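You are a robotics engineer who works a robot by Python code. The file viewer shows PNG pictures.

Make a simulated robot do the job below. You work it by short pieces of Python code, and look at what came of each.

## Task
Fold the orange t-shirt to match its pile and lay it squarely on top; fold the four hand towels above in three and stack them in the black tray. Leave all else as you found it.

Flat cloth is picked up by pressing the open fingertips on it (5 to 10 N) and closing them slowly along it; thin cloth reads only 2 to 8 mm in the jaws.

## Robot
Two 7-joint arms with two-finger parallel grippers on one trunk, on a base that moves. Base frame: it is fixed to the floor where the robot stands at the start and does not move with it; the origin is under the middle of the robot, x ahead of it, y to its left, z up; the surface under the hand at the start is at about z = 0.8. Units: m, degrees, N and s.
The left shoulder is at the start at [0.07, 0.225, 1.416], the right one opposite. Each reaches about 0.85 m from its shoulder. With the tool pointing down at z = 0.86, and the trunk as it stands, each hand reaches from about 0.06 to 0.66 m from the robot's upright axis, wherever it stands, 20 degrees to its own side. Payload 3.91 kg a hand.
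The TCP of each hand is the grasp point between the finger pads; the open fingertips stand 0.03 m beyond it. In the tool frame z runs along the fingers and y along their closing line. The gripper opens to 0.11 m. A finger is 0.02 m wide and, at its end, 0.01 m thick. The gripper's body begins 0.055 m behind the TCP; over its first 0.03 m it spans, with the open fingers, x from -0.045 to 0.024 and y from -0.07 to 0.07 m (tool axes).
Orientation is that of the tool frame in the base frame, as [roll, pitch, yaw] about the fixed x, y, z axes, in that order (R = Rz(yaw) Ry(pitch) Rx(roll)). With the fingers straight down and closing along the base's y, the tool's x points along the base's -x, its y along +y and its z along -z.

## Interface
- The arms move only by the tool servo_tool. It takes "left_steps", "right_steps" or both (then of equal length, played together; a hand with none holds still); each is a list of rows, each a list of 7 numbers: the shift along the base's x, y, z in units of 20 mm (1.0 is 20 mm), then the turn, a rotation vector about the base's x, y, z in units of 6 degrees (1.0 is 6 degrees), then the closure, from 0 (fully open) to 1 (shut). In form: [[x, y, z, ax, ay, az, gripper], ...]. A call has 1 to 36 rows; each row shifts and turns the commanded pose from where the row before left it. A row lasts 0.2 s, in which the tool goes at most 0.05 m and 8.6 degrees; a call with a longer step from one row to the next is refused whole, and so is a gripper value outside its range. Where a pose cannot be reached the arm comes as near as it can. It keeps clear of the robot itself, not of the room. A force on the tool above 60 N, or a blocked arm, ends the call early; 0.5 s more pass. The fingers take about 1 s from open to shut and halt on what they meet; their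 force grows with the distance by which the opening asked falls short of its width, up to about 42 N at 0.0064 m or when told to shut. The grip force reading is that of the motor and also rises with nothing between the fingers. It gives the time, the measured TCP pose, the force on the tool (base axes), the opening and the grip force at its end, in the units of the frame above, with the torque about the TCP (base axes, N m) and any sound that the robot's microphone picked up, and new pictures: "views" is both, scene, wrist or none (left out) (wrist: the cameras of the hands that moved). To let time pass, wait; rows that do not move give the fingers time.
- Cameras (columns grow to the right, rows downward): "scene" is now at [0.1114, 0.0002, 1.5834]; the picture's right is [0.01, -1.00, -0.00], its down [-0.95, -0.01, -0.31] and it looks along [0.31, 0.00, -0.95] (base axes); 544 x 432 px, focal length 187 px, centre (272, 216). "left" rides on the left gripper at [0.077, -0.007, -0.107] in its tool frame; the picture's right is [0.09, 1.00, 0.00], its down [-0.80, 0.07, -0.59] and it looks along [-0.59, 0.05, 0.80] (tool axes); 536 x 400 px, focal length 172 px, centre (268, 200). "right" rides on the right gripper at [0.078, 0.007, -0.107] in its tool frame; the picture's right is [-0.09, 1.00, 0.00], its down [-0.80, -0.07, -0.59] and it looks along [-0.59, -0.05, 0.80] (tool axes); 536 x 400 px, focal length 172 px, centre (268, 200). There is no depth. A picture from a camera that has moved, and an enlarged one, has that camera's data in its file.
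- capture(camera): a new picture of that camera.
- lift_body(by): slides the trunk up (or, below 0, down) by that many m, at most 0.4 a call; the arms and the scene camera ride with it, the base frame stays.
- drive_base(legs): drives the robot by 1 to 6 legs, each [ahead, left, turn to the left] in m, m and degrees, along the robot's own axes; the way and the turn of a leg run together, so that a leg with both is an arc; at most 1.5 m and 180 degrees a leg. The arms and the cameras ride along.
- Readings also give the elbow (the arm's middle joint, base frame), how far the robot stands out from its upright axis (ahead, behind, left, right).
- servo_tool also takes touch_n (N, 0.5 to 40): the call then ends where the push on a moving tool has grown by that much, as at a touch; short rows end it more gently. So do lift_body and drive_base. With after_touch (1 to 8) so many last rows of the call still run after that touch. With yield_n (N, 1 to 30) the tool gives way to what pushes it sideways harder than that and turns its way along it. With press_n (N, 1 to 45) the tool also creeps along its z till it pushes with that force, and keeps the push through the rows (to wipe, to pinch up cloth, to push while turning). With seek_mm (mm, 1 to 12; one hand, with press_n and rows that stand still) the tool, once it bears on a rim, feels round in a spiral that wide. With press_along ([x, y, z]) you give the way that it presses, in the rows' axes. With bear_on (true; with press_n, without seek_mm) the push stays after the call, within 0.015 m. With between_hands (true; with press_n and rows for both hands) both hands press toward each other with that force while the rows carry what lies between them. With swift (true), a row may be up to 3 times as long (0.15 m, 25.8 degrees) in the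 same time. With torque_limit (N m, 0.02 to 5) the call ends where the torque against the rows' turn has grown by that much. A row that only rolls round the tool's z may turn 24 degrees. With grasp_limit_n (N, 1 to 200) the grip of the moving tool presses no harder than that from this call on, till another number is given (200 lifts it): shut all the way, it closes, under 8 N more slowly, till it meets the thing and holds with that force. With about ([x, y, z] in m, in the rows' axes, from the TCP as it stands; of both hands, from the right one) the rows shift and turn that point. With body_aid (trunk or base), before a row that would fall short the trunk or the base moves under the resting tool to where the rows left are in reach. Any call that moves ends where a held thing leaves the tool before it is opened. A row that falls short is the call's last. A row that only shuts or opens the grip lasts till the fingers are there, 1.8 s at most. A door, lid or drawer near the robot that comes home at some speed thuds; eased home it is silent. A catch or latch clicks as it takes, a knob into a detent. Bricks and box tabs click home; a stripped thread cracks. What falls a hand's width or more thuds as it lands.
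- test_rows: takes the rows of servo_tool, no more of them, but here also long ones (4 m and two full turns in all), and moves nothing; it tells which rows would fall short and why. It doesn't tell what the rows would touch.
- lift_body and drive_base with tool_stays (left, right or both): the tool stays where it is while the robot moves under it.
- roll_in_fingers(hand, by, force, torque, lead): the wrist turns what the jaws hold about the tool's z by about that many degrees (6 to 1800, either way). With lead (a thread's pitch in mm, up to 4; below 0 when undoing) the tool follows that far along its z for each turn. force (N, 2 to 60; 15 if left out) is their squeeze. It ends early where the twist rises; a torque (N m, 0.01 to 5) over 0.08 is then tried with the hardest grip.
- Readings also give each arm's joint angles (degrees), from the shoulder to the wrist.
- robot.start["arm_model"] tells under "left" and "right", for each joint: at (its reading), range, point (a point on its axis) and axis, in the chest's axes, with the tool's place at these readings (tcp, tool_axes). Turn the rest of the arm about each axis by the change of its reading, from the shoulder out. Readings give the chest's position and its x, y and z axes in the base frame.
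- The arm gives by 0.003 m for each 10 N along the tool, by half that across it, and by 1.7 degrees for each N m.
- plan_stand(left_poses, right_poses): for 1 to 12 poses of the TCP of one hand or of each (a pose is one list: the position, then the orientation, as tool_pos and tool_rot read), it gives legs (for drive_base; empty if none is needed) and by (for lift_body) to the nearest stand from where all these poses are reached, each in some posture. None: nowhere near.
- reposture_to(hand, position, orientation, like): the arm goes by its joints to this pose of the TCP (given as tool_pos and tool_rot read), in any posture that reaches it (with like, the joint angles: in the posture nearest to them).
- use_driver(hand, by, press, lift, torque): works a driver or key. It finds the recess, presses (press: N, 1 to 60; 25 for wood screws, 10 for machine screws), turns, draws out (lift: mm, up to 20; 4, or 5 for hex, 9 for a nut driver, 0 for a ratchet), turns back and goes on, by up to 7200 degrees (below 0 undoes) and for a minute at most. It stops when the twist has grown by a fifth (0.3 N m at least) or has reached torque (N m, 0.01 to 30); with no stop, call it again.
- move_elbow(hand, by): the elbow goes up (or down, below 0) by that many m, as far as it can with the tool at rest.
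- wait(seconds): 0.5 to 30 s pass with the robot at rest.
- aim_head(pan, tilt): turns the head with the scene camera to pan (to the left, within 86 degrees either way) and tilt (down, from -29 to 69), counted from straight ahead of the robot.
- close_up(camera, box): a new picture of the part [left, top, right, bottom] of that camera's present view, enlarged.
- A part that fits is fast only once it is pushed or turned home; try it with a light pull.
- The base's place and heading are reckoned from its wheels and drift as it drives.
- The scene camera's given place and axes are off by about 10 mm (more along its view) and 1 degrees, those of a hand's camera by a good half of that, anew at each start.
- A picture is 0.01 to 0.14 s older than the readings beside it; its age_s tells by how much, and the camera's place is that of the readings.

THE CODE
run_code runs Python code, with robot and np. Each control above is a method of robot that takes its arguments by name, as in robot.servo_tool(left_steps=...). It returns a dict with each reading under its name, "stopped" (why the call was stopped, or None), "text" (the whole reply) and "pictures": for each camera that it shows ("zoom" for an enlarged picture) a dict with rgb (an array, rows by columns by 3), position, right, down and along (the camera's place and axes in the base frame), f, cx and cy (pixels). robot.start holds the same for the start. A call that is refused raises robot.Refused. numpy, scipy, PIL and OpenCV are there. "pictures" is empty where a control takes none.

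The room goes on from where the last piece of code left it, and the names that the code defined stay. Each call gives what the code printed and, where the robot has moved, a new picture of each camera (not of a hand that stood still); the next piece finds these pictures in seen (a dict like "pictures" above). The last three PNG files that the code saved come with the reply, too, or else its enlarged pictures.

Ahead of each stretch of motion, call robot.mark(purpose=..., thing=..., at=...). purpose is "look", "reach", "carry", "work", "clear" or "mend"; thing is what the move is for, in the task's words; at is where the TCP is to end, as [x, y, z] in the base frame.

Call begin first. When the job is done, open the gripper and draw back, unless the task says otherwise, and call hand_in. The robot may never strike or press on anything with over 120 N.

Request:
begin()

```text
The code runs in /workdir/runs/start0.
time_s: 0.0
left_tool_pos: [0.4614, 0.1549, 0.9342]
left_tool_rot: [180.0, 0.0, 180.0]
left_contact_force: [0.0, 0.0, 0.0]
left_wrist_torque: [0.0, 0.0, 0.0]
left_grip_width: 0.11
left_grip_force: 0.1
left_joint angles: [2.7, -0.1, -11.7, 91.9, 5.9, -94.4, 5.8]
left_elbow: [0.104, 0.221, 1.117]
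right_tool_pos: [0.4448, -0.2527, 0.9312]
right_tool_rot: [-180.0, -0.1, 180.0]
right_contact_force: [0.0, 0.0, 0.0]
right_wrist_torque: [0.0, 0.0, 0.0]
right_grip_width: 0.11
right_grip_force: 0.1
right_joint angles: [-1.0, -1.3, 8.2, 95.5, -15.3, -94.4, 7.1]
right_elbow: [0.085, -0.221, 1.115]
trunk travel left (down, up): [-0.911, 0.029]
robot x, y, heading: [-0.0007, -0.001, -0.1]
stands out: [0.51, 0.26, 0.28, 0.32]
chest position: [0.0042, -0.0004, 1.4156]
chest axes: [[1.0, 0.0, -0.003], [0.0, 1.0, 0.0003], [0.003, -0.0003, 1.0]]
head pan, tilt: [0.7, 71.7]
at 0 s; pictures: scene, right, left
```

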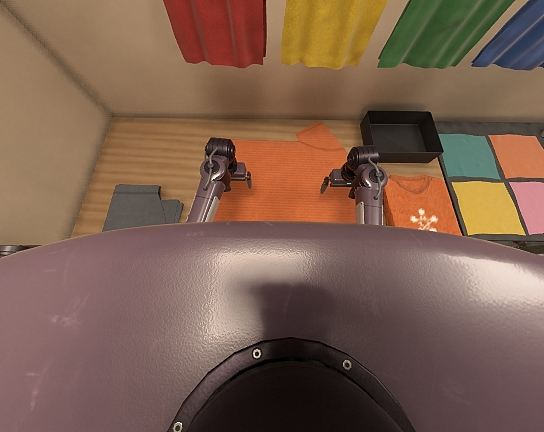

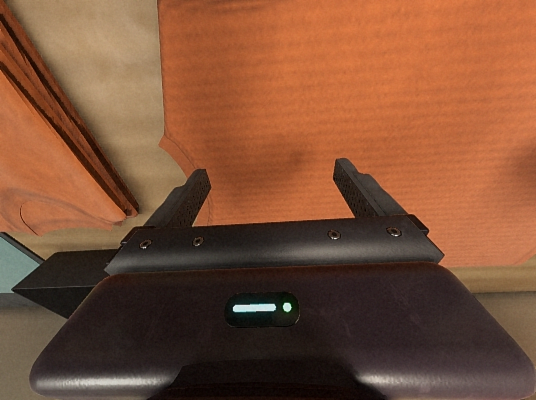

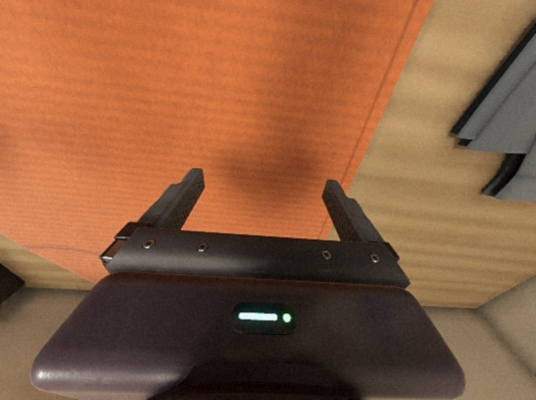

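```python
print(robot.start.keys())
for k,v in robot.start.items():
    if k not in ('pictures','text'): print(k, v)
for c,p in robot.start['pictures'].items():
    print(c,{k:(v if k!='rgb' else v.shape) for k,v in p.items()})
from PIL import Image
def save(p,name): Image.fromarray(p['rgb']).save(name)
r=robot.close_up(camera='scene',box=[180,100,380,250]); save(r['pictures']['zoom'],'a.png')
print({k:(v if k!='rgb' else v.shape) for k,v in r['pictures']['zoom'].items()})
r=robot.close_up(camera='scene',box=[344,90,544,250]); save(r['pictures']['zoom'],'b.png')
r=robot.close_up(camera='scene',box=[144,0,544,200]); save(r['pictures']['zoom'],'c.png')
```

```text
dict_keys(['stopped', 'text', 'time_s', 'left_tool_pos', 'left_tool_rot', 'left_contact_force', 'left_wrist_torque', 'left_grip_width', 'left_grip_force', 'left_joint angles', 'left_elbow', 'right_tool_pos', 'right_tool_rot', 'right_contact_force', 'right_wrist_torque', 'right_grip_width', 'right_grip_force', 'right_joint angles', 'right_elbow', 'trunk travel left (down, up)', 'robot x, y, heading', 'stands out', 'chest position', 'chest axes', 'head pan, tilt', 'pictures', 'arm_model'])
stopped None
time_s 0.0
left_tool_pos [0.4614, 0.1549, 0.9342]
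left_tool_rot [180.0, 0.0, 180.0]
left_contact_force [0.0, 0.0, 0.0]
left_wrist_torque [0.0, 0.0, 0.0]
left_grip_width 0.11
left_grip_force 0.1
left_joint angles [2.7, -0.1, -11.7, 91.9, 5.9, -94.4, 5.8]
left_elbow [0.104, 0.221, 1.117]
right_tool_pos [0.4448, -0.2527, 0.9312]
right_tool_rot [-180.0, -0.1, 180.0]
right_contact_force [0.0, 0.0, 0.0]
right_wrist_torque [0.0, 0.0, 0.0]
right_grip_width 0.11
right_grip_force 0.1
right_joint angles [-1.0, -1.3, 8.2, 95.5, -15.3, -94.4, 7.1]
right_elbow [0.085, -0.221, 1.115]
trunk travel left (down, up) [-0.911, 0.029]
robot x, y, heading [-0.0007, -0.001, -0.1]
stands out [0.51, 0.26, 0.28, 0.32]
chest position [0.0042, -0.0004, 1.4156]
chest axes [[1.0, 0.0, -0.003], [0.0, 1.0, 0.0003], [0.003, -0.0003, 1.0]]
head pan, tilt [0.7, 71.7]
arm_model {'left': {'at': [2.73, -0.08, -11.67, 91.87, 5.89, -94.39, 5.79], 'range': [[-66.0, 170.0], [-23.0, 147.0], [-147.0, 147.0], [2.0, 144.0], [-84.0, 84.0], [-115.0, 115.0], [-172.0, 172.0]], 'point': [[0.0658, 0.1554, 0.0003], [0.0658, 0.2254, 0.0003], [0.0703, 0.2253, -0.0896], [0.1005, 0.2209, -0.2983], [0.3803, 0.1631, -0.2947], [0.4547, 0.1556, -0.2885], [0.455, 0.1555, -0.3435]], 'axis': [[0.0, -1.0, 0.0003], [0.9987, 0.0, 0.0506], [-0.0506, 0.0017, 0.9987], [-0.202, -0.9793, -0.0086], [-0.0825, 0.0083, 0.9966], [-0.1008, -0.9949, -0.0001], [-0.0063, 0.0005, 1.0]], 'slides': [False, False, False, False, False, False, False], 'tcp': [0.4559, 0.1555, -0.4785], 'tool_axes': [[-1.0, 0.0, -0.0063], [0.0, 1.0, -0.0005], [0.0063, -0.0005, -1.0]]}, 'right': {'at': [-0.98, -1.33, 8.18, 95.46, -15.33, -94.36, 7.1], 'range': [[-66.0, 170.0], [-23.0, 147.0], [-147.0, 147.0], [2.0, 144.0], [-84.0, 84.0], [-115.0, 115.0], [-172.0, 172.0]], 'point': [[0.0658, -0.1546, 0.0004], [0.0658, -0.2246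, 0.0005], [0.0645, -0.2225, -0.0895], [0.0813, -0.2205, -0.2998], [0.3641, -0.2613, -0.2975], [0.4383, -0.2521, -0.2914], [0.4385, -0.2521, -0.3464]], 'axis': [[0.0, -1.0, 0.0003], [-0.9999, 0.0, 0.0141], [-0.0141, 0.023, -0.9996], [-0.1426, -0.9896, -0.0208], [0.0802, 0.0094, -0.9967], [0.1233, -0.9924, 0.0006], [0.0048, 0.0, -1.0]], 'slides': [False, False, False, False, False, False, False], 'tcp': [0.4392, -0.2521, -0.4814], 'tool_axes': [[-1.0, 0.0003, -0.0048], [0.0003, 1.0, 0.0], [0.0048, 0.0, -1.0]]}}
scene {'position': array([1.1140e-01, 2.0000e-04, 1.5834e+00]), 'right': array([ 1.210e-02, -9.999e-01, -3.000e-04]), 'down': array([-0.9503, -0.0114, -0.3111]), 'along': array([ 0.311 ,  0.0041, -0.9504]), 'f': 186.9, 'cx': 272.0, 'cy': 216.0, 'age_s': 0.04, 'rgb': (432, 544, 3)}
right {'position': array([ 0.3664, -0.2468,  1.0376]), 'right': array([0.0897, 0.996 , 0.0014]), 'down': array([ 0.8017, -0.073 ,  0.5933]), 'along': array([ 0.591 , -0.052 , -0.8049]), 'f': 172.4, 'cx': 268.0, 'cy': 200.0, 'age_s': 0.022, 'rgb': (400, 536, 3)}
left {'position': array([0.3843, 0.1475, 1.0414]), 'right': array([-0.0866,  0.9962,  0.001 ]), 'down': array([0.8008, 0.0691, 0.595 ]), 'along': array([ 0.5927,  0.0524, -0.8037]), 'f': 172.4, 'cx': 268.0, 'cy': 200.0, 'age_s': 0.053, 'rgb': (400, 536, 3)}
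{'position': array([1.1140e-01, 2.0000e-04, 1.5834e+00]), 'right': array([ 1.210e-02, -9.999e-01, -3.000e-04]), 'down': array([-0.9503, -0.0114, -0.3111]), 'along': array([ 0.311 ,  0.0041, -0.9504]), 'f': 508.5, 'cx': 250.2, 'cy': 327.5, 'age_s': 0.04, 'rgb': (432, 544, 3)}
at 0 s; pictures: a.png, b.png, c.png
```

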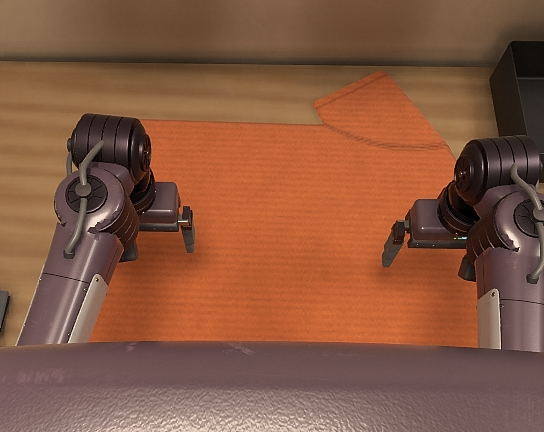

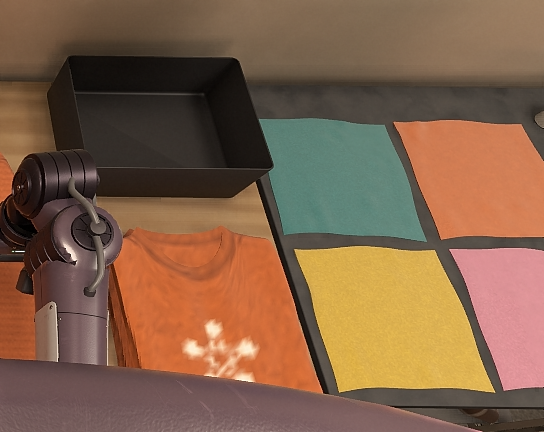

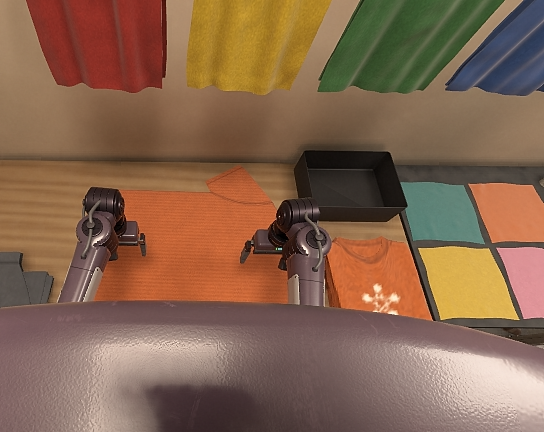

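```python
robot.mark(purpose='look',thing='hand towels above',at=[0.46,0.15,0.93])
r=robot.aim_head(pan=-10,tilt=20); P_up=r['pictures']['scene']; save(P_up,'a.png')
print({k:(v if k!='rgb' else v.shape) for k,v in P_up.items()})
print(r['text'])
```

```text
{'position': array([ 0.1606, -0.0193,  1.6627]), 'right': array([-1.753e-01, -9.845e-01,  2.000e-04]), 'down': array([-0.3397,  0.0603, -0.9386]), 'along': array([ 0.924 , -0.1646, -0.345 ]), 'f': 186.9, 'cx': 272.0, 'cy': 216.0, 'age_s': 0.03, 'rgb': (432, 544, 3)}
time_s: 1.6
left_tool_pos: [0.4615, 0.1546, 0.9346]
left_tool_rot: [180.0, 0.0, 180.0]
left_contact_force: [-0.5, 0.2, -0.1]
left_wrist_torque: [-0.03, -0.11, 0.04]
left_grip_width: 0.11
left_grip_force: 0.0
left_joint angles: [2.8, -0.1, -11.7, 91.9, 5.9, -94.5, 5.8]
left_elbow: [0.104, 0.221, 1.117]
right_tool_pos: [0.4448, -0.2529, 0.9314]
right_tool_rot: [-180.0, -0.1, 180.0]
right_contact_force: [0.1, 0.4, -0.3]
right_wrist_torque: [-0.1, -0.07, -0.03]
right_grip_width: 0.11
right_grip_force: 0.1
right_joint angles: [-0.9, -1.4, 8.3, 95.5, -15.3, -94.5, 7.0]
right_elbow: [0.085, -0.221, 1.116]
trunk travel left (down, up): [-0.911, 0.029]
robot x, y, heading: [-0.0007, -0.001, -0.1]
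stands out: [0.51, 0.26, 0.28, 0.32]
chest position: [0.0043, -0.0004, 1.4156]
chest axes: [[1.0, 0.0, -0.003], [0.0, 1.0, 0.0003], [0.003, -0.0003, 1.0]]
head pan, tilt: [-10.1, 20.0]
at 2 s; pictures: scene, a.png
```

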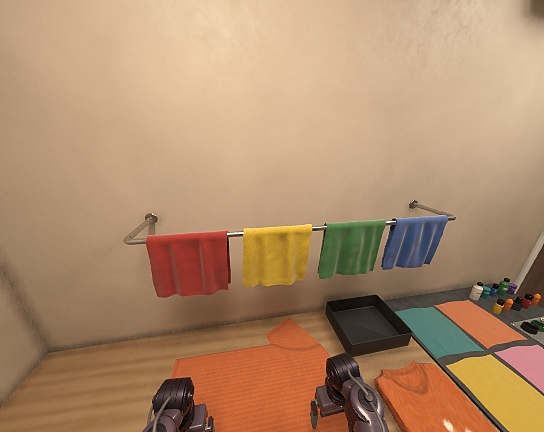

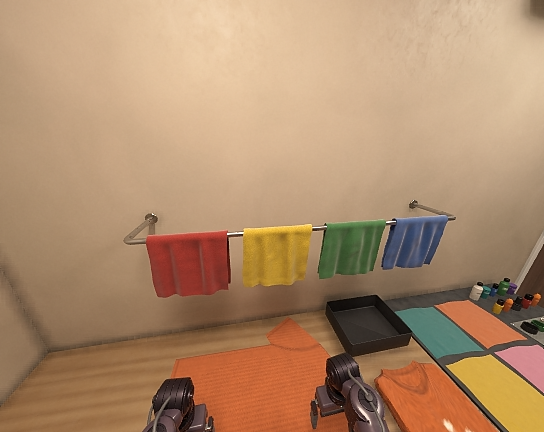

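```python
Z={}
r=robot.close_up(camera='scene',box=[110,185,260,305]); Z['t1']=r['pictures']['zoom']; save(Z['t1'],'a.png')
r=robot.close_up(camera='scene',box=[230,185,380,305]); Z['t2']=r['pictures']['zoom']; save(Z['t2'],'b.png')
r=robot.close_up(camera='scene',box=[320,185,470,305]); Z['t3']=r['pictures']['zoom']; save(Z['t3'],'c.png')
```

```text
at 2 s; pictures: a.png, b.png, c.png
```

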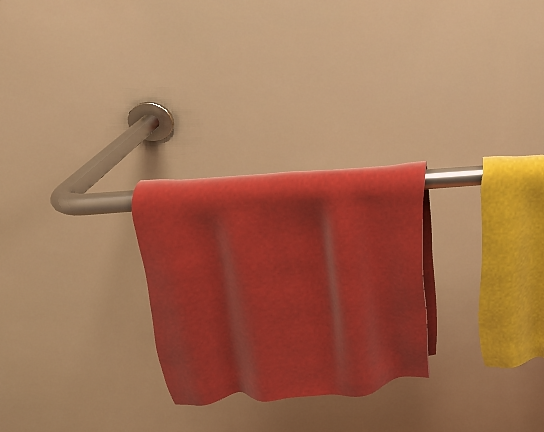

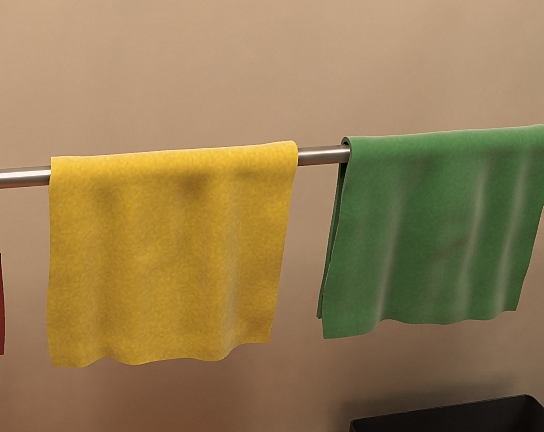

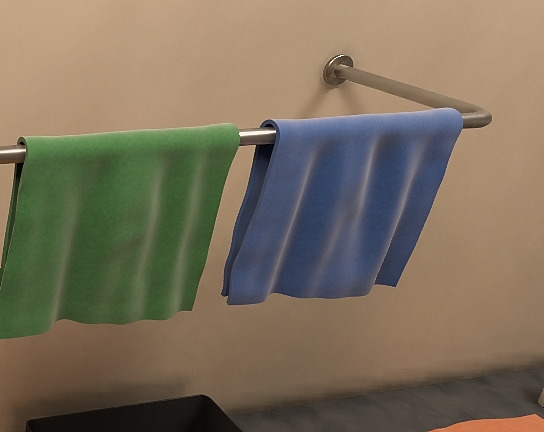

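```python
robot.mark(purpose='look',thing='orange t-shirt and its pile',at=[0.46,0.15,0.93])
r=robot.aim_head(pan=-10,tilt=50); P_mid=r['pictures']['scene']
print({k:(v if k!='rgb' else v.shape) for k,v in P_mid.items()})
r=robot.close_up(camera='scene',box=[100,170,360,380]); Z['m1']=r['pictures']['zoom']; save(Z['m1'],'a.png')
r=robot.close_up(camera='scene',box=[300,190,480,360]); Z['m2']=r['pictures']['zoom']; save(Z['m2'],'b.png')
```

```text
{'position': array([ 0.1402, -0.0157,  1.6108]), 'right': array([-1.753e-01, -9.845e-01,  2.000e-04]), 'down': array([-0.7557,  0.1344, -0.641 ]), 'along': array([ 0.6311, -0.1125, -0.7675]), 'f': 186.9, 'cx': 272.0, 'cy': 216.0, 'age_s': 0.05, 'rgb': (432, 544, 3)}
at 3 s; pictures: scene, a.png, b.png
```

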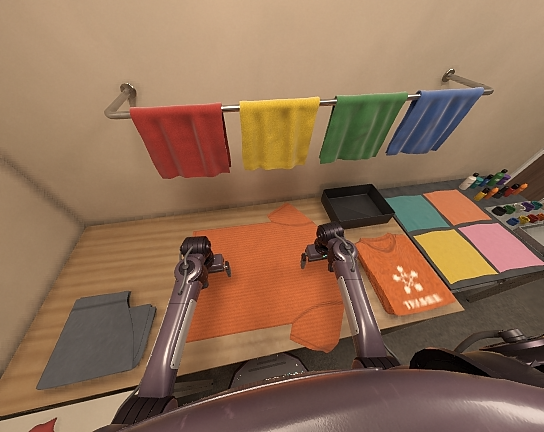

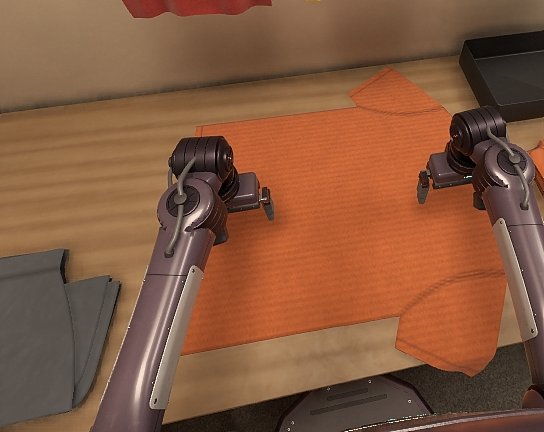

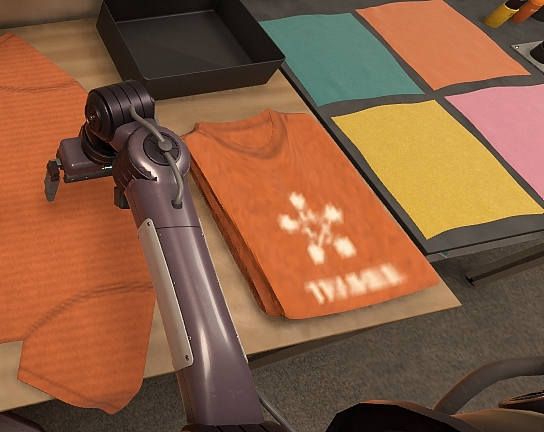

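```python
import cv2
from scipy.spatial.transform import Rotation as Rot
def ray(p,u,v):
    d=np.array(p['along'])+np.array(p['right'])*(u-p['cx'])/p['f']+np.array(p['down'])*(v-p['cy'])/p['f']
    return d/np.linalg.norm(d)
def onz(p,u,v,z=0.8):
    d=ray(p,u,v); o=np.array(p['position']); return o+d*(z-o[2])/d[2]
def onx(p,u,v,x):
    d=ray(p,u,v); o=np.array(p['position']); return o+d*(x-o[0])/d[0]
def proj(p,X):
    X=np.asarray(X,float)-np.array(p['position'])
    z=X@np.array(p['along'])
    return np.stack([p['cx']+p['f']*(X@np.array(p['right']))/z,p['cy']+p['f']*(X@np.array(p['down']))/z],-1)
def tri(obs):
    A=np.zeros((3,3));b=np.zeros(3)
    for p,u,v in obs:
        d=ray(p,u,v);M=np.eye(3)-np.outer(d,d);A+=M;b+=M@np.array(p['position'])
    return np.linalg.solve(A,b)
def ortho(ps,x0,x1,y0,y1,z=0.8,res=0.0015,grid=0.1,name=None,lab=True):
    if isinstance(ps,dict): ps=[ps]
    xs=np.arange(x1,x0,-res); ys=np.arange(y1,y0,-res)
    X,Y=np.meshgrid(xs,ys,indexing='ij'); Pw=np.stack([X,Y,np.full_like(X,z)],-1)
    out=np.zeros(X.shape+(3,),np.uint8)
    for p in ps:
        uv=proj(p,Pw).astype(np.float32)
        dep=(Pw-np.array(p['position']))@np.array(p['along'])
        im=cv2.remap(p['rgb'],uv[...,0]-0.5,uv[...,1]-0.5,cv2.INTER_CUBIC)
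        h,w=p['rgb'].shape[:2]
        m=(uv[...,0]>1)&(uv[...,0]<w-1)&(uv[...,1]>1)&(uv[...,1]<h-1)&(dep>0)
        out[m]=im[m]
    raw=out.copy()
    if grid:
        ov=out.copy()
        for x in np.arange(np.ceil(x0/grid)*grid,x1,grid):
            r=int(round((x1-x)/res)); cv2.line(ov,(0,r),(out.shape[1],r),(255,255,255),1)
        for y in np.arange(np.ceil(y0/grid)*grid,y1,grid):
            c=int(round((y1-y)/res)); cv2.line(ov,(c,0),(c,out.shape[0]),(255,255,255),1)
        out=cv2.addWeighted(ov,0.3,out,0.7,0)
        for x in np.arange(np.ceil(x0/grid)*grid,x1,grid):
            r=int(round((x1-x)/res)); cv2.putText(out,'%.2f'%x,(2,r-2),0,0.38,(0,255,255),1)
        for y in np.arange(np.ceil(y0/grid)*grid,y1,grid):
            c=int(round((y1-y)/res)); cv2.putText(out,'%.2f'%y,(c+2,11),0,0.38,(0,255,255),1)
    if name: Image.fromarray(out).save(name)
    return raw
def zooms(boxes,cam='scene'):
    return [robot.close_up(camera=cam,box=b)['pictures']['zoom'] for b in boxes]
zs=zooms([[20,200,200,400],[170,180,310,290],[170,270,310,380],[280,170,420,280],[280,260,420,370],[340,220,480,330]])
Z['mid']=zs
_=ortho([P_mid]+zs,0.0,0.95,-0.85,0.75,name='a.png',res=0.0014)
_=ortho([robot.start['pictures']['scene']],0.0,0.95,-0.85,0.75,name='b.png',res=0.0014)
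```

```text
at 3 s; pictures: a.png, b.png
```

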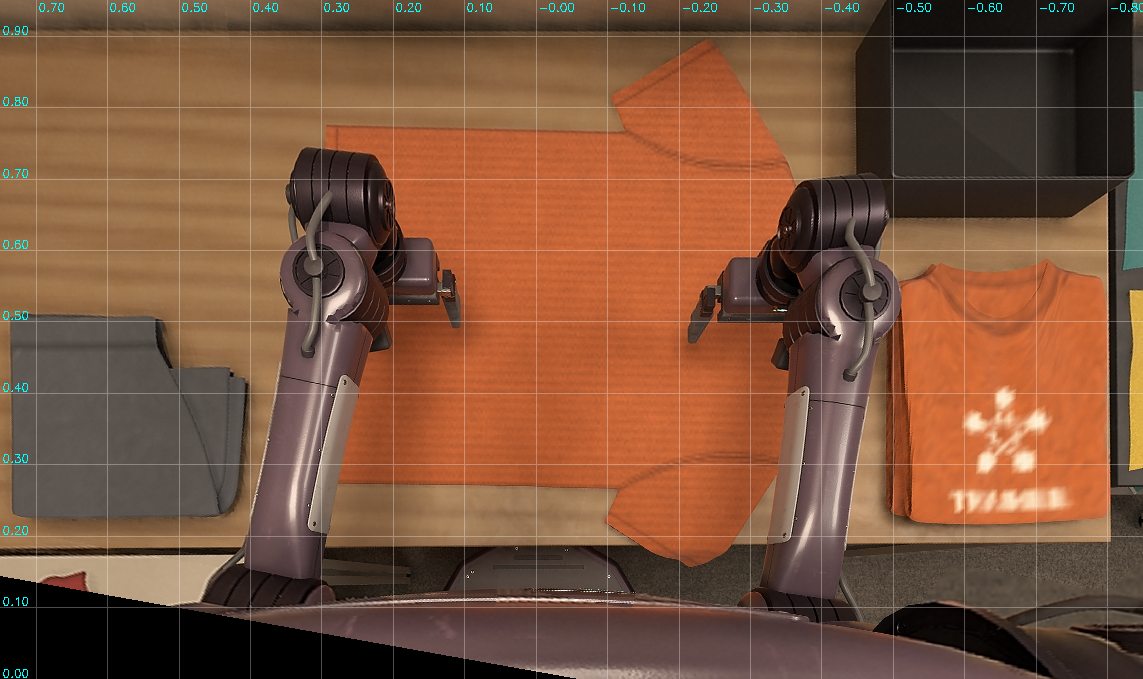

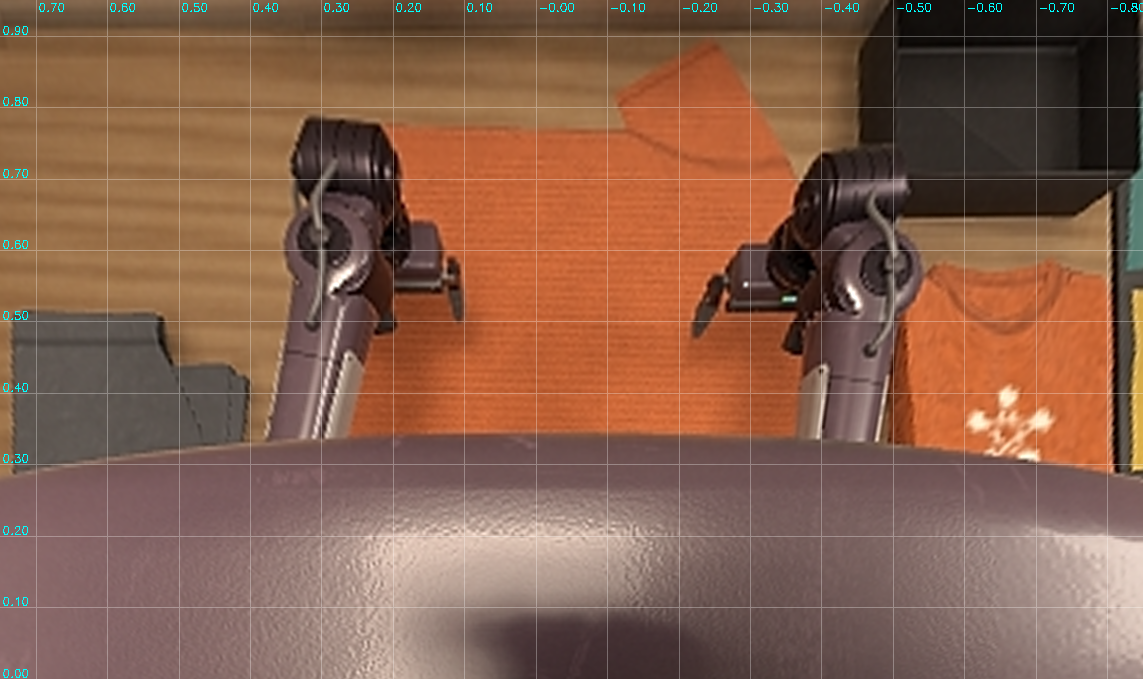

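```python
r=robot.close_up(camera='scene',box=[350,225,460,325]); Z['pile']=r['pictures']['zoom']; save(Z['pile'],'a.png')
r=robot.close_up(camera='right',box=[0,20,240,260]); Z['rp']=r['pictures']['zoom']; save(Z['rp'],'b.png')
pr=robot.capture(camera='right')['pictures']['right']; pl=robot.capture(camera='left')['pictures']['left']
a=ortho([pr],0.1,0.9,-0.85,0.05,name='c.png',res=0.0011)
```

```text
at 3 s; pictures: a.png, b.png, c.png
```

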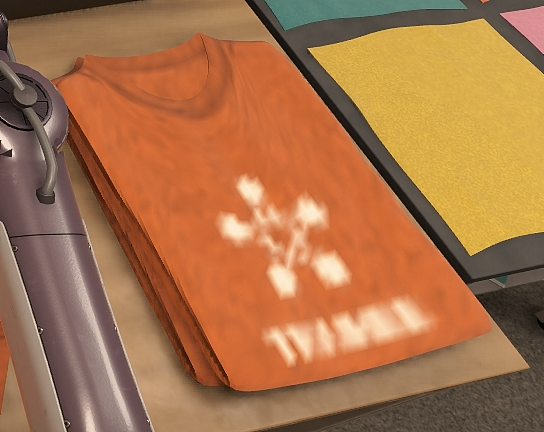

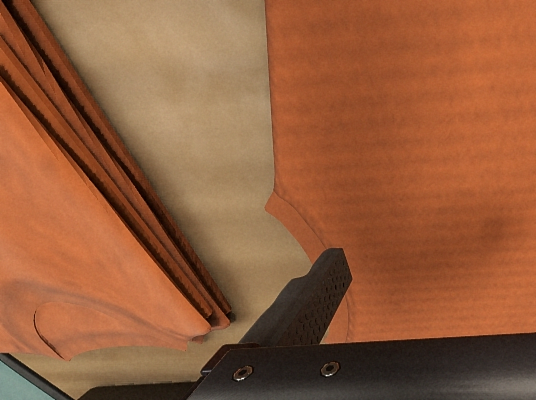

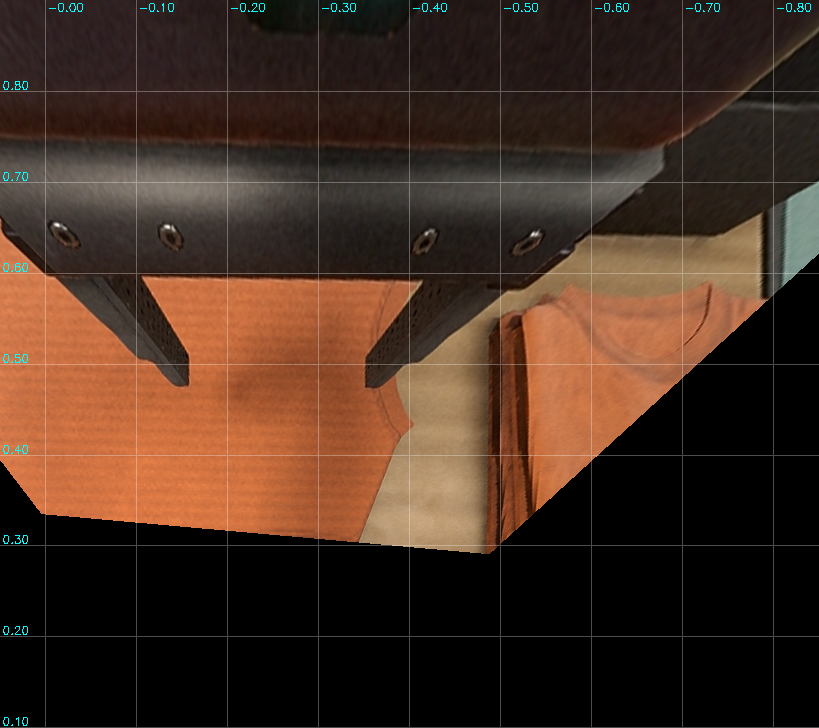

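```python
zs=zooms([[95,70,245,190],[230,70,380,190],[360,55,510,175],[310,170,410,240]])
Z['mid2']=zs
save(zs[0],'a.png'); save(zs[2],'b.png'); save(zs[3],'c.png')
for u,v in [(152,121)]:
    print('mount L',onx(Z['t1'],u,v,0.91))
print('mount R',onx(Z['t3'],338,69,0.91))
```

```text
mount L [0.91       0.32192943 1.40258408]
mount R [ 0.91       -0.86064409  1.39958383]
at 3 s; pictures: a.png, b.png, c.png
```

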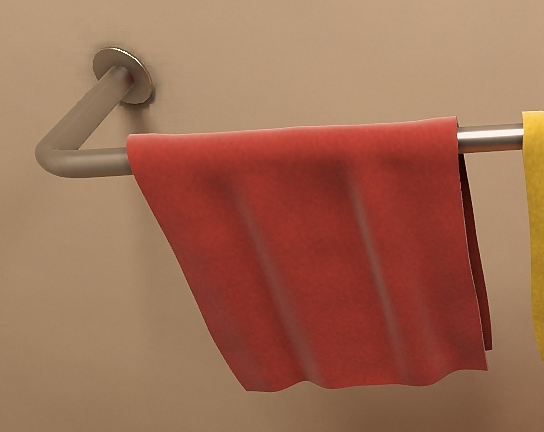

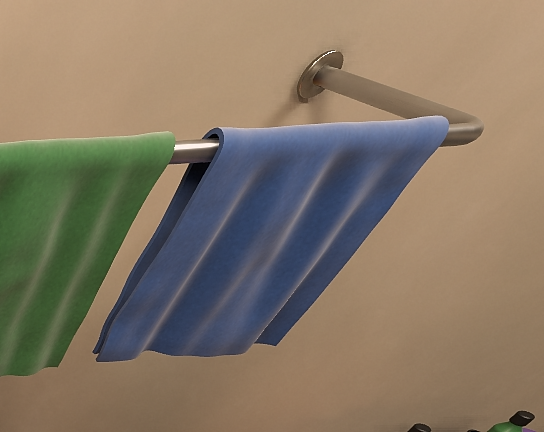

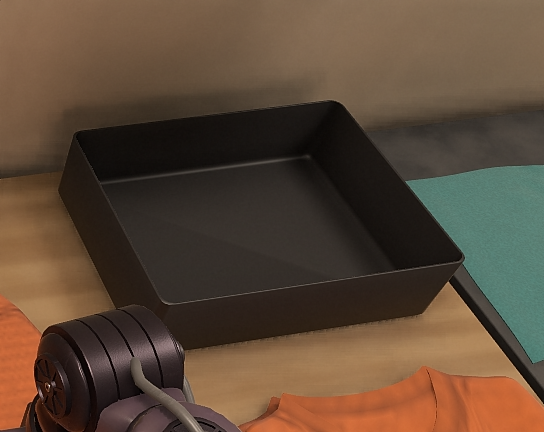

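```python
m=Z['mid2']
print('mountL',onx(m[0],124,76,0.91),'mountR',onx(m[2-0],0,0,0.91) if 0 else onx(m[2],320,76,0.91))
print('cornerL',onz(Z['t1'],60,200,1.40),onz(m[0],47,160,1.40))
print('cornerR',onz(Z['t3'],487,118,1.40),onz(m[2],478,131,1.40))
print('tri L',tri([(Z['t1'],60,200),(m[0],47,160)]), tri([(Z['t1'],152,121),(m[0],124,76)]))
xr=0.735
for nm,p,pts in [('red',Z['t1'],[(135,182),(426,163),(175,404),(428,377),(436,354)]),('yel',Z['t2'],[(52,157),(296,141),(52,367),(271,342)]),('grn',Z['t2'],[(346,137),(324,338),(516,310),(318,316)]),('grn',Z['t3'],[(236,125)]),('blue',Z['t3'],[(272,120),(460,110),(228,304),(396,286),(223,294)])]:
    print(nm,[np.round(onx(p,u,v,xr-0.012),3) for u,v in pts])
t=m[3]
print('tray bottom', [np.round(onz(t,u,v,0.8),3) for u,v in [(59,192),(422,316),(185,349)]])
for z in (0.86,0.87,0.88,0.89):
    print(z,[np.round(onz(t,u,v,z),3) for u,v in [(73,132),(335,100),(466,262),(165,305)]])
```

```text
mountL [0.91      0.3184735 1.4050803] mountR [ 0.91       -0.86795332  1.39606878]
cornerL [0.73046812 0.32368753 1.4       ] [0.74119081 0.32643198 1.4       ]
cornerR [ 0.71716797 -0.85574719  1.4       ] [ 0.71576772 -0.86005211  1.4       ]
tri L [0.69467977 0.30104432 1.41642801] [0.87425497 0.30430044 1.41482876]
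red [array([0.723, 0.26 , 1.415]), array([0.723, 0.024, 1.413]), array([0.723, 0.275, 1.183]), array([0.723, 0.041, 1.179]), array([0.723, 0.031, 1.206])]
yel [array([ 0.723, -0.027,  1.415]), array([ 0.723, -0.258,  1.414]), array([ 0.723, -0.015,  1.183]), array([ 0.723, -0.248,  1.18 ])]
grn [array([ 0.723, -0.31 ,  1.414]), array([ 0.723, -0.309,  1.177]), array([ 0.723, -0.542,  1.183]), array([ 0.723, -0.299,  1.207])]
grn [array([ 0.723, -0.545,  1.411])]
blue [array([ 0.723, -0.587,  1.413]), array([ 0.723, -0.824,  1.409]), array([ 0.723, -0.588,  1.186]), array([ 0.723, -0.818,  1.182]), array([ 0.723, -0.578,  1.201])]
tray bottom [array([ 0.875, -0.448,  0.8  ]), array([ 0.644, -0.748,  0.8  ]), array([ 0.648, -0.496,  0.8  ])]
0.86 [array([ 0.905, -0.462,  0.86 ]), array([ 0.904, -0.771,  0.86 ]), array([ 0.66 , -0.773,  0.86 ]), array([ 0.661, -0.463,  0.86 ])]
0.87 [array([ 0.895, -0.456,  0.87 ]), array([ 0.894, -0.761,  0.87 ]), array([ 0.653, -0.763,  0.87 ]), array([ 0.654, -0.457,  0.87 ])]
0.88 [array([ 0.885, -0.45 ,  0.88 ]), array([ 0.884, -0.751,  0.88 ]), array([ 0.646, -0.753,  0.88 ]), array([ 0.647, -0.451,  0.88 ])]
0.89 [array([ 0.875, -0.444,  0.89 ]), array([ 0.874, -0.74 ,  0.89 ]), array([ 0.639, -0.743,  0.89 ]), array([ 0.64 , -0.445,  0.89 ])]
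at 3 s; pictures: none, as the robot has not moved
```

```python
robot.mark(purpose='look',thing='room beside the table',at=[0.46,0.15,0.93])
r=robot.aim_head(pan=-75,tilt=45); P_r=r['pictures']['scene']; save(P_r,'a.png')
r=robot.aim_head(pan=70,tilt=45); P_l=r['pictures']['scene']; save(P_l,'b.png')
```

```text
at 7 s; pictures: scene, a.png, b.png
```

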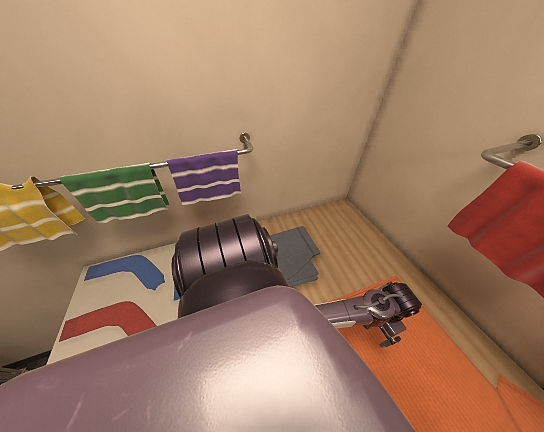

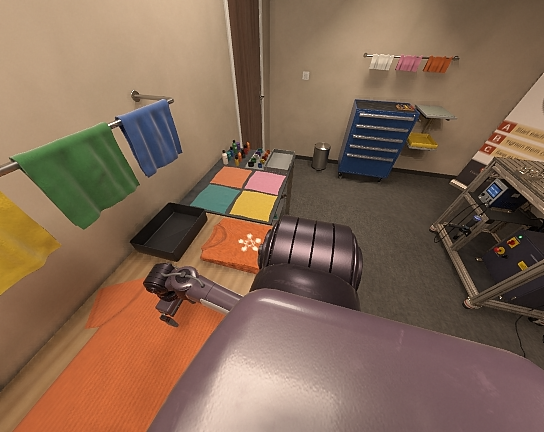

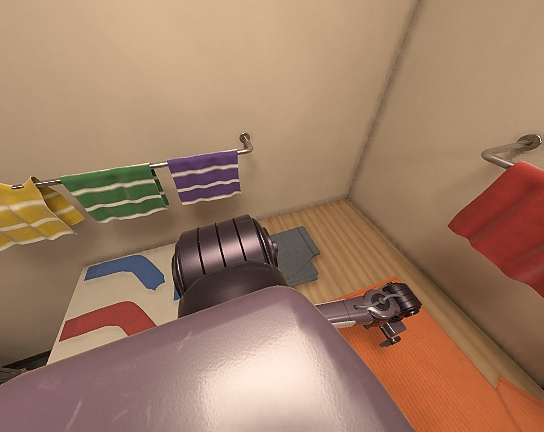

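```python
from scipy.spatial.transform import Slerp
S={}
def upd(r):
    for k,v in r.items():
        if k not in('pictures','text'): S[k]=v
    return r
upd(r)
def pos(h): return np.array(S[h+'_tool_pos'],float)
def rot(h): return Rot.from_euler('xyz',S[h+'_tool_rot'],degrees=True)
R0=Rot.from_euler('xyz',[180,0,180],degrees=True)
def RR(yaw=0,fwd=0,side=0):
    # fwd>0: fingers point toward +x (before yaw); side>0: fingers point toward +y (before yaw)
    return Rot.from_euler('z',yaw,degrees=True)*Rot.from_euler('x',side,degrees=True)*Rot.from_euler('y',-fwd,degrees=True)*R0
print(RR(0,30).apply([0,0,1]),RR(0,0,30).apply([0,0,1]))
G={'left':0.0,'right':0.0}
def g_of(w): return float(np.clip(1-w/0.11,0,1))
def rows_from(h,poses):
    p=pos(h);R=rot(h);out=[]
    for (q,Q,g) in poses:
        q=np.asarray(q,float)
        out.append([*((q-p)/0.02),*(np.degrees((Q*R.inv()).as_rotvec())/6),float(g)])
        p,R=q,Q
    return [[float(x) for x in r] for r in out]
def test(L=None,Rr=None):
    kw={}
    if L: kw['left_steps']=rows_from('left',L)
    if Rr: kw['right_steps']=rows_from('right',Rr)
    return robot.test_rows(**kw)
r=test([([0.76,0.27,0.826],RR(0,30),0)],[([0.80,-0.24,0.826],RR(0,30),0)])
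print(r.keys()); print(r['text'])
r=test([([0.76,0.27,0.83],RR(0,0),0)],[([0.78,-0.24,0.83],RR(0,0),0)])
print(r['text'])
r=robot.plan_stand(left_poses=[[0.76,0.27,0.83,180,0,180]],right_poses=[[0.78,-0.24,0.83,180,0,180]]); print(r['text'])
e=RR(0,30).as_euler('xyz',degrees=True)
r=robot.plan_stand(left_poses=[[0.76,0.27,0.83,*e]],right_poses=[[0.80,-0.24,0.83,*e]]); print(r['text'])
```

```text
[ 5.00000000e-01  1.22464680e-16 -8.66025404e-01] [ 1.23259516e-32  5.00000000e-01 -8.66025404e-01]
dict_keys(['stopped', 'text', 'left hand would fall short', 'right hand would fall short', 'pictures'])
left hand would fall short: row 1 (row 1: the arm is stretched; short by 0.09 m and 8.0 degrees; the last pose is in reach with the trunk moved by -0.15 m; with body_aid the robot looks for a place from which the rows are in reach)
right hand would fall short: row 1 (row 1: the arm is stretched; short by 0.125 m and 11.0 degrees; the last pose is in reach with the trunk moved by -0.25 m; with body_aid the robot looks for a place from which the rows are in reach)
left hand would fall short: row 1 (row 1: the arm is stretched; short by 0.144 m and 0.0 degrees; no clear posture reaches the last pose from here; it does with the base 0.1 m ahead and 0.0 to the left and the trunk moved by -0.3; with body_aid the robot looks for a place from which the rows are in reach)
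right hand would fall short: row 1 (row 1: the arm is stretched; short by 0.155 m and 0.0 degrees; no clear posture reaches the last pose from here; it does with the base 0.2 m ahead and 0.0 to the left and the trunk moved by -0.15; with body_aid the robot looks for a place from which the rows are in reach)
legs: [[0.225, 0.0, 0.0]]
by: -0.2
legs: [[0.225, 0.0, 0.0]]
by: -0.1
at 7 s; pictures: scene
```

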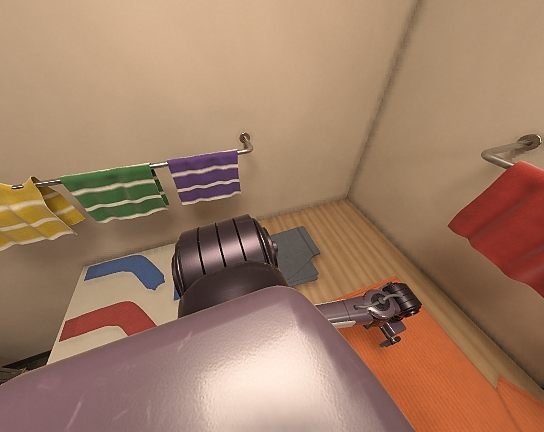

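```python
for x in (0.70,0.74,0.80,0.85,0.88,1.0,1.2):
    r=robot.plan_stand(left_poses=[[x,0.2,0.86,180,0,180]],right_poses=[[x,-0.2,0.86,180,0,180]]); print(x,r['text'].replace('\n',' | '))
r=robot.plan_stand(left_poses=[[0.4,0.9,0.86,180,0,180]],right_poses=[[0.4,0.6,0.86,180,0,180]]); print(r['text'].replace('\n',' | '))
r=robot.plan_stand(left_poses=[[0.78,-0.5,0.86,180,0,180]],right_poses=[[0.78,-0.7,0.86,180,0,180]]); print(r['text'].replace('\n',' | '))
r=robot.plan_stand(left_poses=[[0.41,0.27,0.83,180,0,180]],right_poses=[[0.63,0.27,0.83,180,0,180]]); print(r['text'].replace('\n',' | '))
r=robot.plan_stand(left_poses=[[0.63,0.27,0.83,180,0,180]],right_poses=[[0.41,0.27,0.83,180,0,180]]); print(r['text'].replace('\n',' | '))
pz=robot.capture(camera='left')['pictures']['left']
Image.fromarray(cv2.resize(P_mid['rgb'][330:432,180:380],None,fx=5,fy=5,interpolation=cv2.INTER_CUBIC)).save('a.png')
```

```text
0.7 legs: [[0.15, 0.0, 0.0]] | by: -0.2
0.74 legs: [[0.225, 0.0, 0.0]] | by: -0.1
0.8 legs: [[0.225, 0.0, 0.0]] | by: -0.3
0.85 legs: [[0.225, 0.0, 0.0]] | by: -0.4
0.88 legs: [[0.225, 0.0, 0.0]] | by: -0.3
1.0 legs: None | by: None
1.2 legs: None | by: None
legs: None | by: None
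legs: [[0.225, -0.45, 0.0]] | by: -0.3
legs: [[0.075, 0.075, 0.0], [0.0, 0.0, 30.0]] | by: -0.3
legs: [[0.15, 0.0, 0.0], [0.0, 0.0, 30.0]] | by: -0.4
at 7 s; pictures: scene, a.png
```

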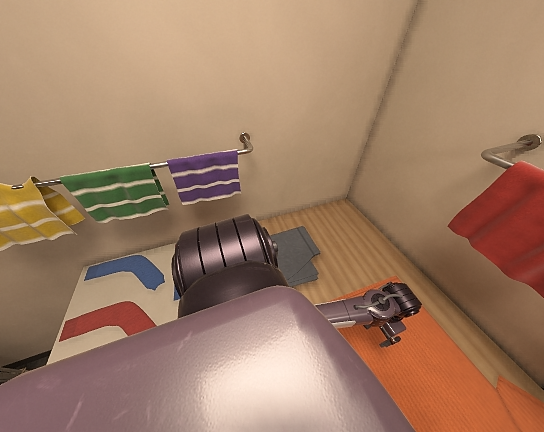

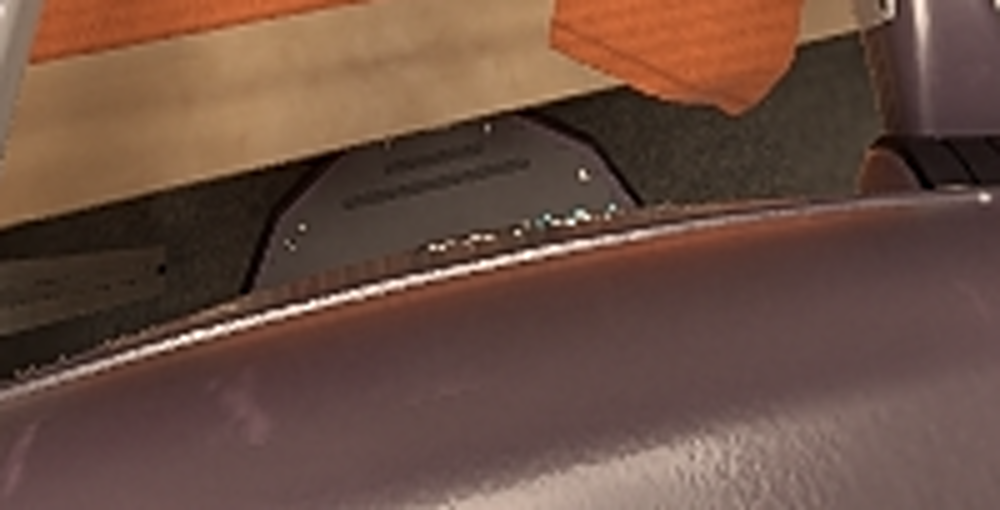

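```python
robot.mark(purpose='look',thing='orange t-shirt',at=[0.46,0.15,0.93])
r=upd(robot.aim_head(pan=0,tilt=52)); P0=r['pictures']['scene']
def scene_ortho(x0,x1,y0,y1,z=0.8,res=0.001,name='a.png',n=(2,2),grid=0.05):
    p=robot.capture(camera='scene')['pictures']['scene']
    c=proj(p,[[x,y,z] for x in (x0,x1) for y in (y0,y1)])
    u0,v0=np.maximum(c.min(0),0); u1,v1=np.minimum(c.max(0),[544,432])
    us=np.linspace(u0,u1,n[0]+1); vs=np.linspace(v0,v1,n[1]+1)
    bs=[[int(max(us[i]-2,0)),int(max(vs[j]-2,0)),int(min(us[i+1]+2,544)),int(min(vs[j+1]+2,432))] for i in range(n[0]) for j in range(n[1])]
    ps=[p]+zooms(bs)
    raw=ortho(ps,x0,x1,y0,y1,z=z,res=res,name=name,grid=grid)
    return ps,raw
ps0,raw0=scene_ortho(0.1,0.95,-0.55,0.45,name='a.png')
a=ortho([pl],0.1,0.95,-0.55,0.45,name='b.png',res=0.001,grid=0.05)
```

```text
at 9 s; pictures: scene, a.png, b.png
```

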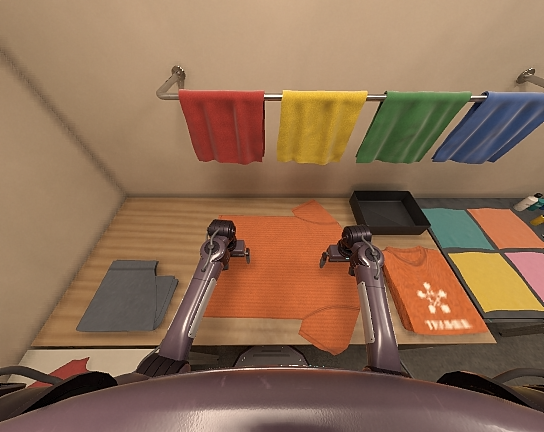

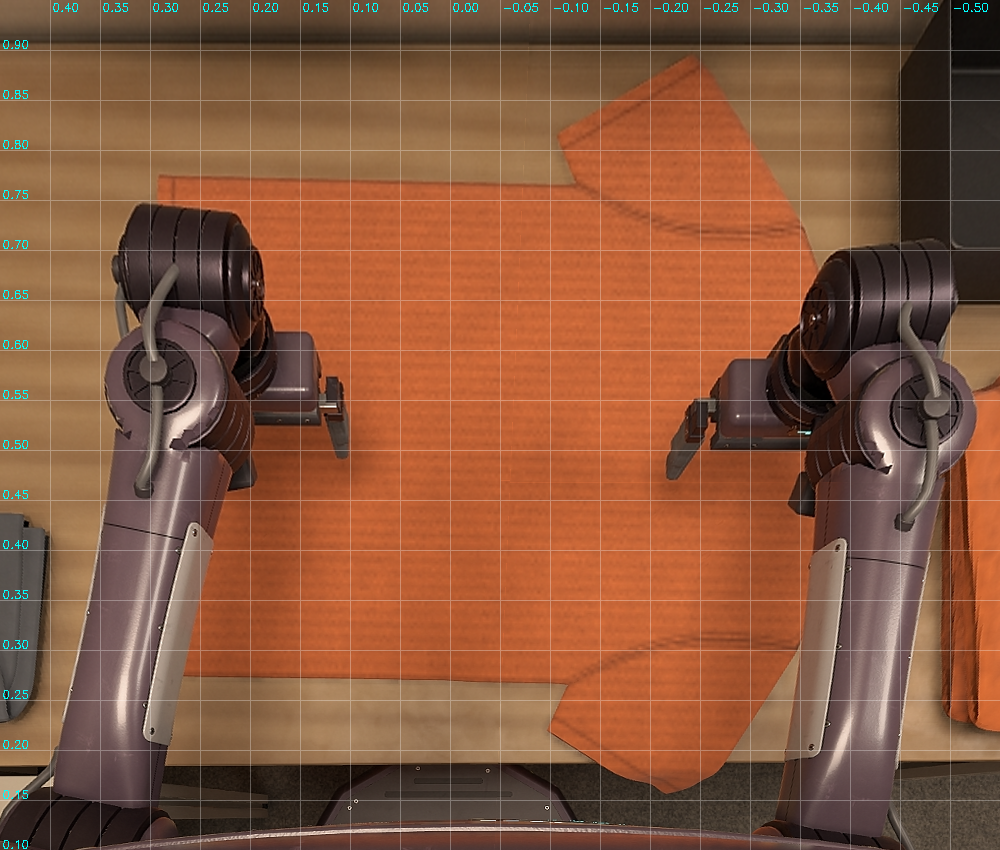

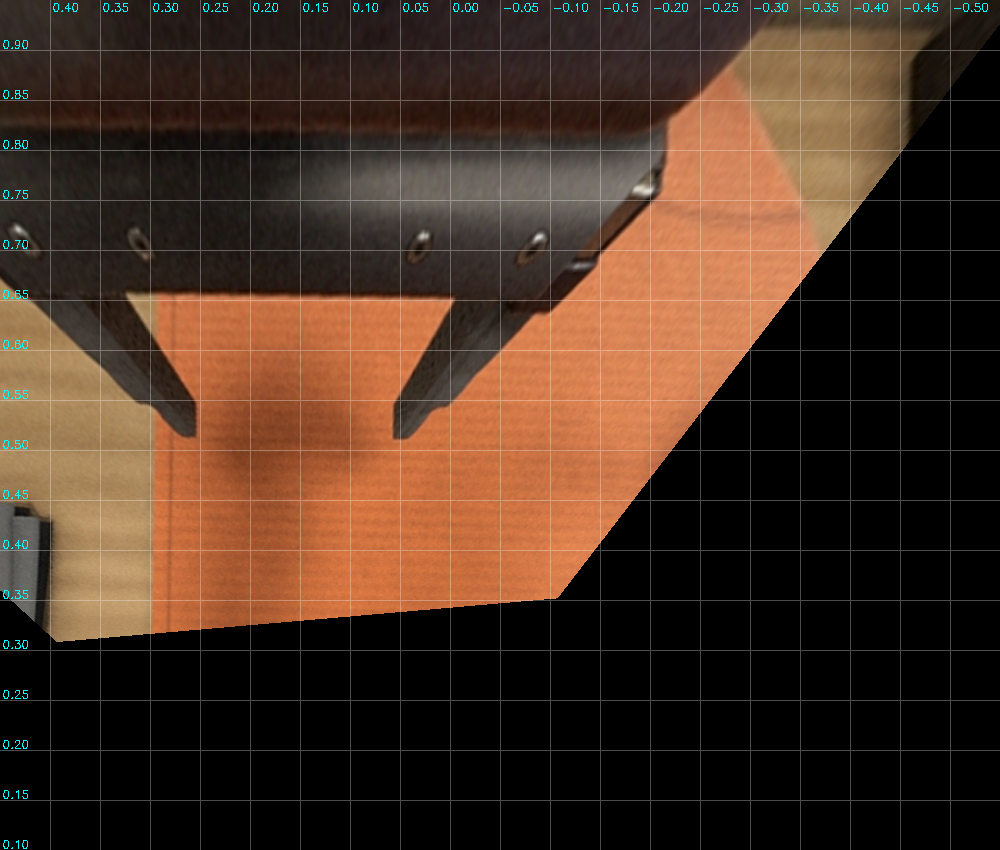

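```python
from scipy.interpolate import PchipInterpolator
def plan(way,v=0.035,w=6.5,n=None,ease=True,start=None):
    """way: dict hand-> list of (pos,Rot,grip); equal counts. Smooth path through them."""
    hs=list(way); K=len(way[hs[0]])
    W={h:[(start[h] if start else (pos(h),rot(h),G[h]))]+[(np.asarray(a,float),b,c) for a,b,c in way[h]] for h in hs}
    seg=[max(max(np.linalg.norm(W[h][i+1][0]-W[h][i][0])/v,np.degrees((W[h][i+1][1]*W[h][i][1].inv()).magnitude())/w,0.3) for h in hs) for i in range(K)]
    T=np.r_[0,np.cumsum(seg)]
    if n is None: n=int(np.ceil(T[-1]))+(2 if ease else 0)
    k=np.ones(n)
    if ease and n>=4: k[0]=k[-1]=0.35; k[1]=k[-2]=0.75
    s=np.cumsum(k)/k.sum()*T[-1]; s=np.minimum(s,T[-1])
    out={}
    for h in hs:
        Pp=np.array([a for a,_,_ in W[h]])
        f=PchipInterpolator(T,Pp) if K>1 else (lambda t:Pp[0]+np.outer(t/T[-1],Pp[1]-Pp[0]))
        Q=Slerp(T,Rot.concatenate([b for _,b,_ in W[h]]))(s)
        g=np.interp(s,T,[c for _,_,c in W[h]])
        pp=f(s); out[h]=[(pp[i],Q[i],g[i]) for i in range(n)]
    return out
def brief(r=None):
    if r is not None and r.get('stopped'): print('STOPPED:',r['stopped'])
    for h in('left','right'):
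        print(h,np.round(pos(h),4),S[h+'_tool_rot'],'F',S[h+'_contact_force'],'w',S[h+'_grip_width'],'gf',S[h+'_grip_force'],'elb',S[h+'_elbow'])
    print('t',S['time_s'],'base',S['robot x, y, heading'],'chest',S['chest position'])
    if r is not None:
        known=('time_s','left_','right_','trunk travel','robot x','stands out','chest','head pan')
        for l in r['text'].split('\n'):
            if not l.startswith(known): print('  >',l)
def run(pl_,check=True,**kw):
    n=len(next(iter(pl_.values())))
    if n>36: raise Exception('too many rows %d'%n)
    args={h+'_steps':rows_from(h,pl_[h]) for h in pl_}
    if check:
        t=robot.test_rows(**args)
        bad=[(k,v) for k,v in t.items() if 'fall short' in k and v]
        if bad: print(t['text']); raise Exception('would fall short')
    r=upd(robot.servo_tool(**args,**kw))
    for h in pl_: G[h]=pl_[h][-1][2]
    return r
def go(L=None,Rr=None,v=0.035,w=6.5,n=None,ease=True,check=True,quiet=False,**kw):
    way={}
    if L: way['left']=L
    if Rr: way['right']=Rr
    r=run(plan(way,v,w,n,ease),check=check,**kw)
    if not quiet: brief(r)
    return r
print(test([([0.29,0.258,0.87],R0,0)],[([0.213,-0.235,0.87],R0,0)]))
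robot.mark(purpose='reach',thing='orange t-shirt, near side',at=[0.29,0.258,0.83])
g5=g_of(0.05)
r=go([([0.29,0.258,0.87],R0,g5)],[([0.213,-0.235,0.87],R0,g5)],check=False,views='both')
ortho([r['pictures']['left']],0.15,0.45,0.1,0.4,name='a.png',res=0.0005,grid=0.02)
_=ortho([r['pictures']['right']],0.1,0.4,-0.38,-0.08,name='b.png',res=0.0005,grid=0.02)
```

```text
{'stopped': None, 'text': 'every row is in reach', 'every row is in reach': '', 'pictures': {}}
left [0.2891 0.258  0.87  ] [179.8, 0.3, 179.9] F [-1.3, -1.0, 1.1] w 0.0499 gf 0.0 elb [-0.059, 0.207, 1.145]
right [ 0.212  -0.2338  0.8706] [-179.9, 0.0, 180.0] F [0.5, 0.9, -0.6] w 0.0503 gf 0.0 elb [-0.125, -0.24, 1.187]
t 11.4 base [-0.0007, -0.001, -0.1] chest [0.0007, -0.0001, 1.4156]
  > left joints allow a turn about the tool's z of: [280.0, -60.0]
  > right joints allow a turn about the tool's z of: [60.0, -280.0]
at 11 s; pictures: scene, right, left, a.png, b.png
```

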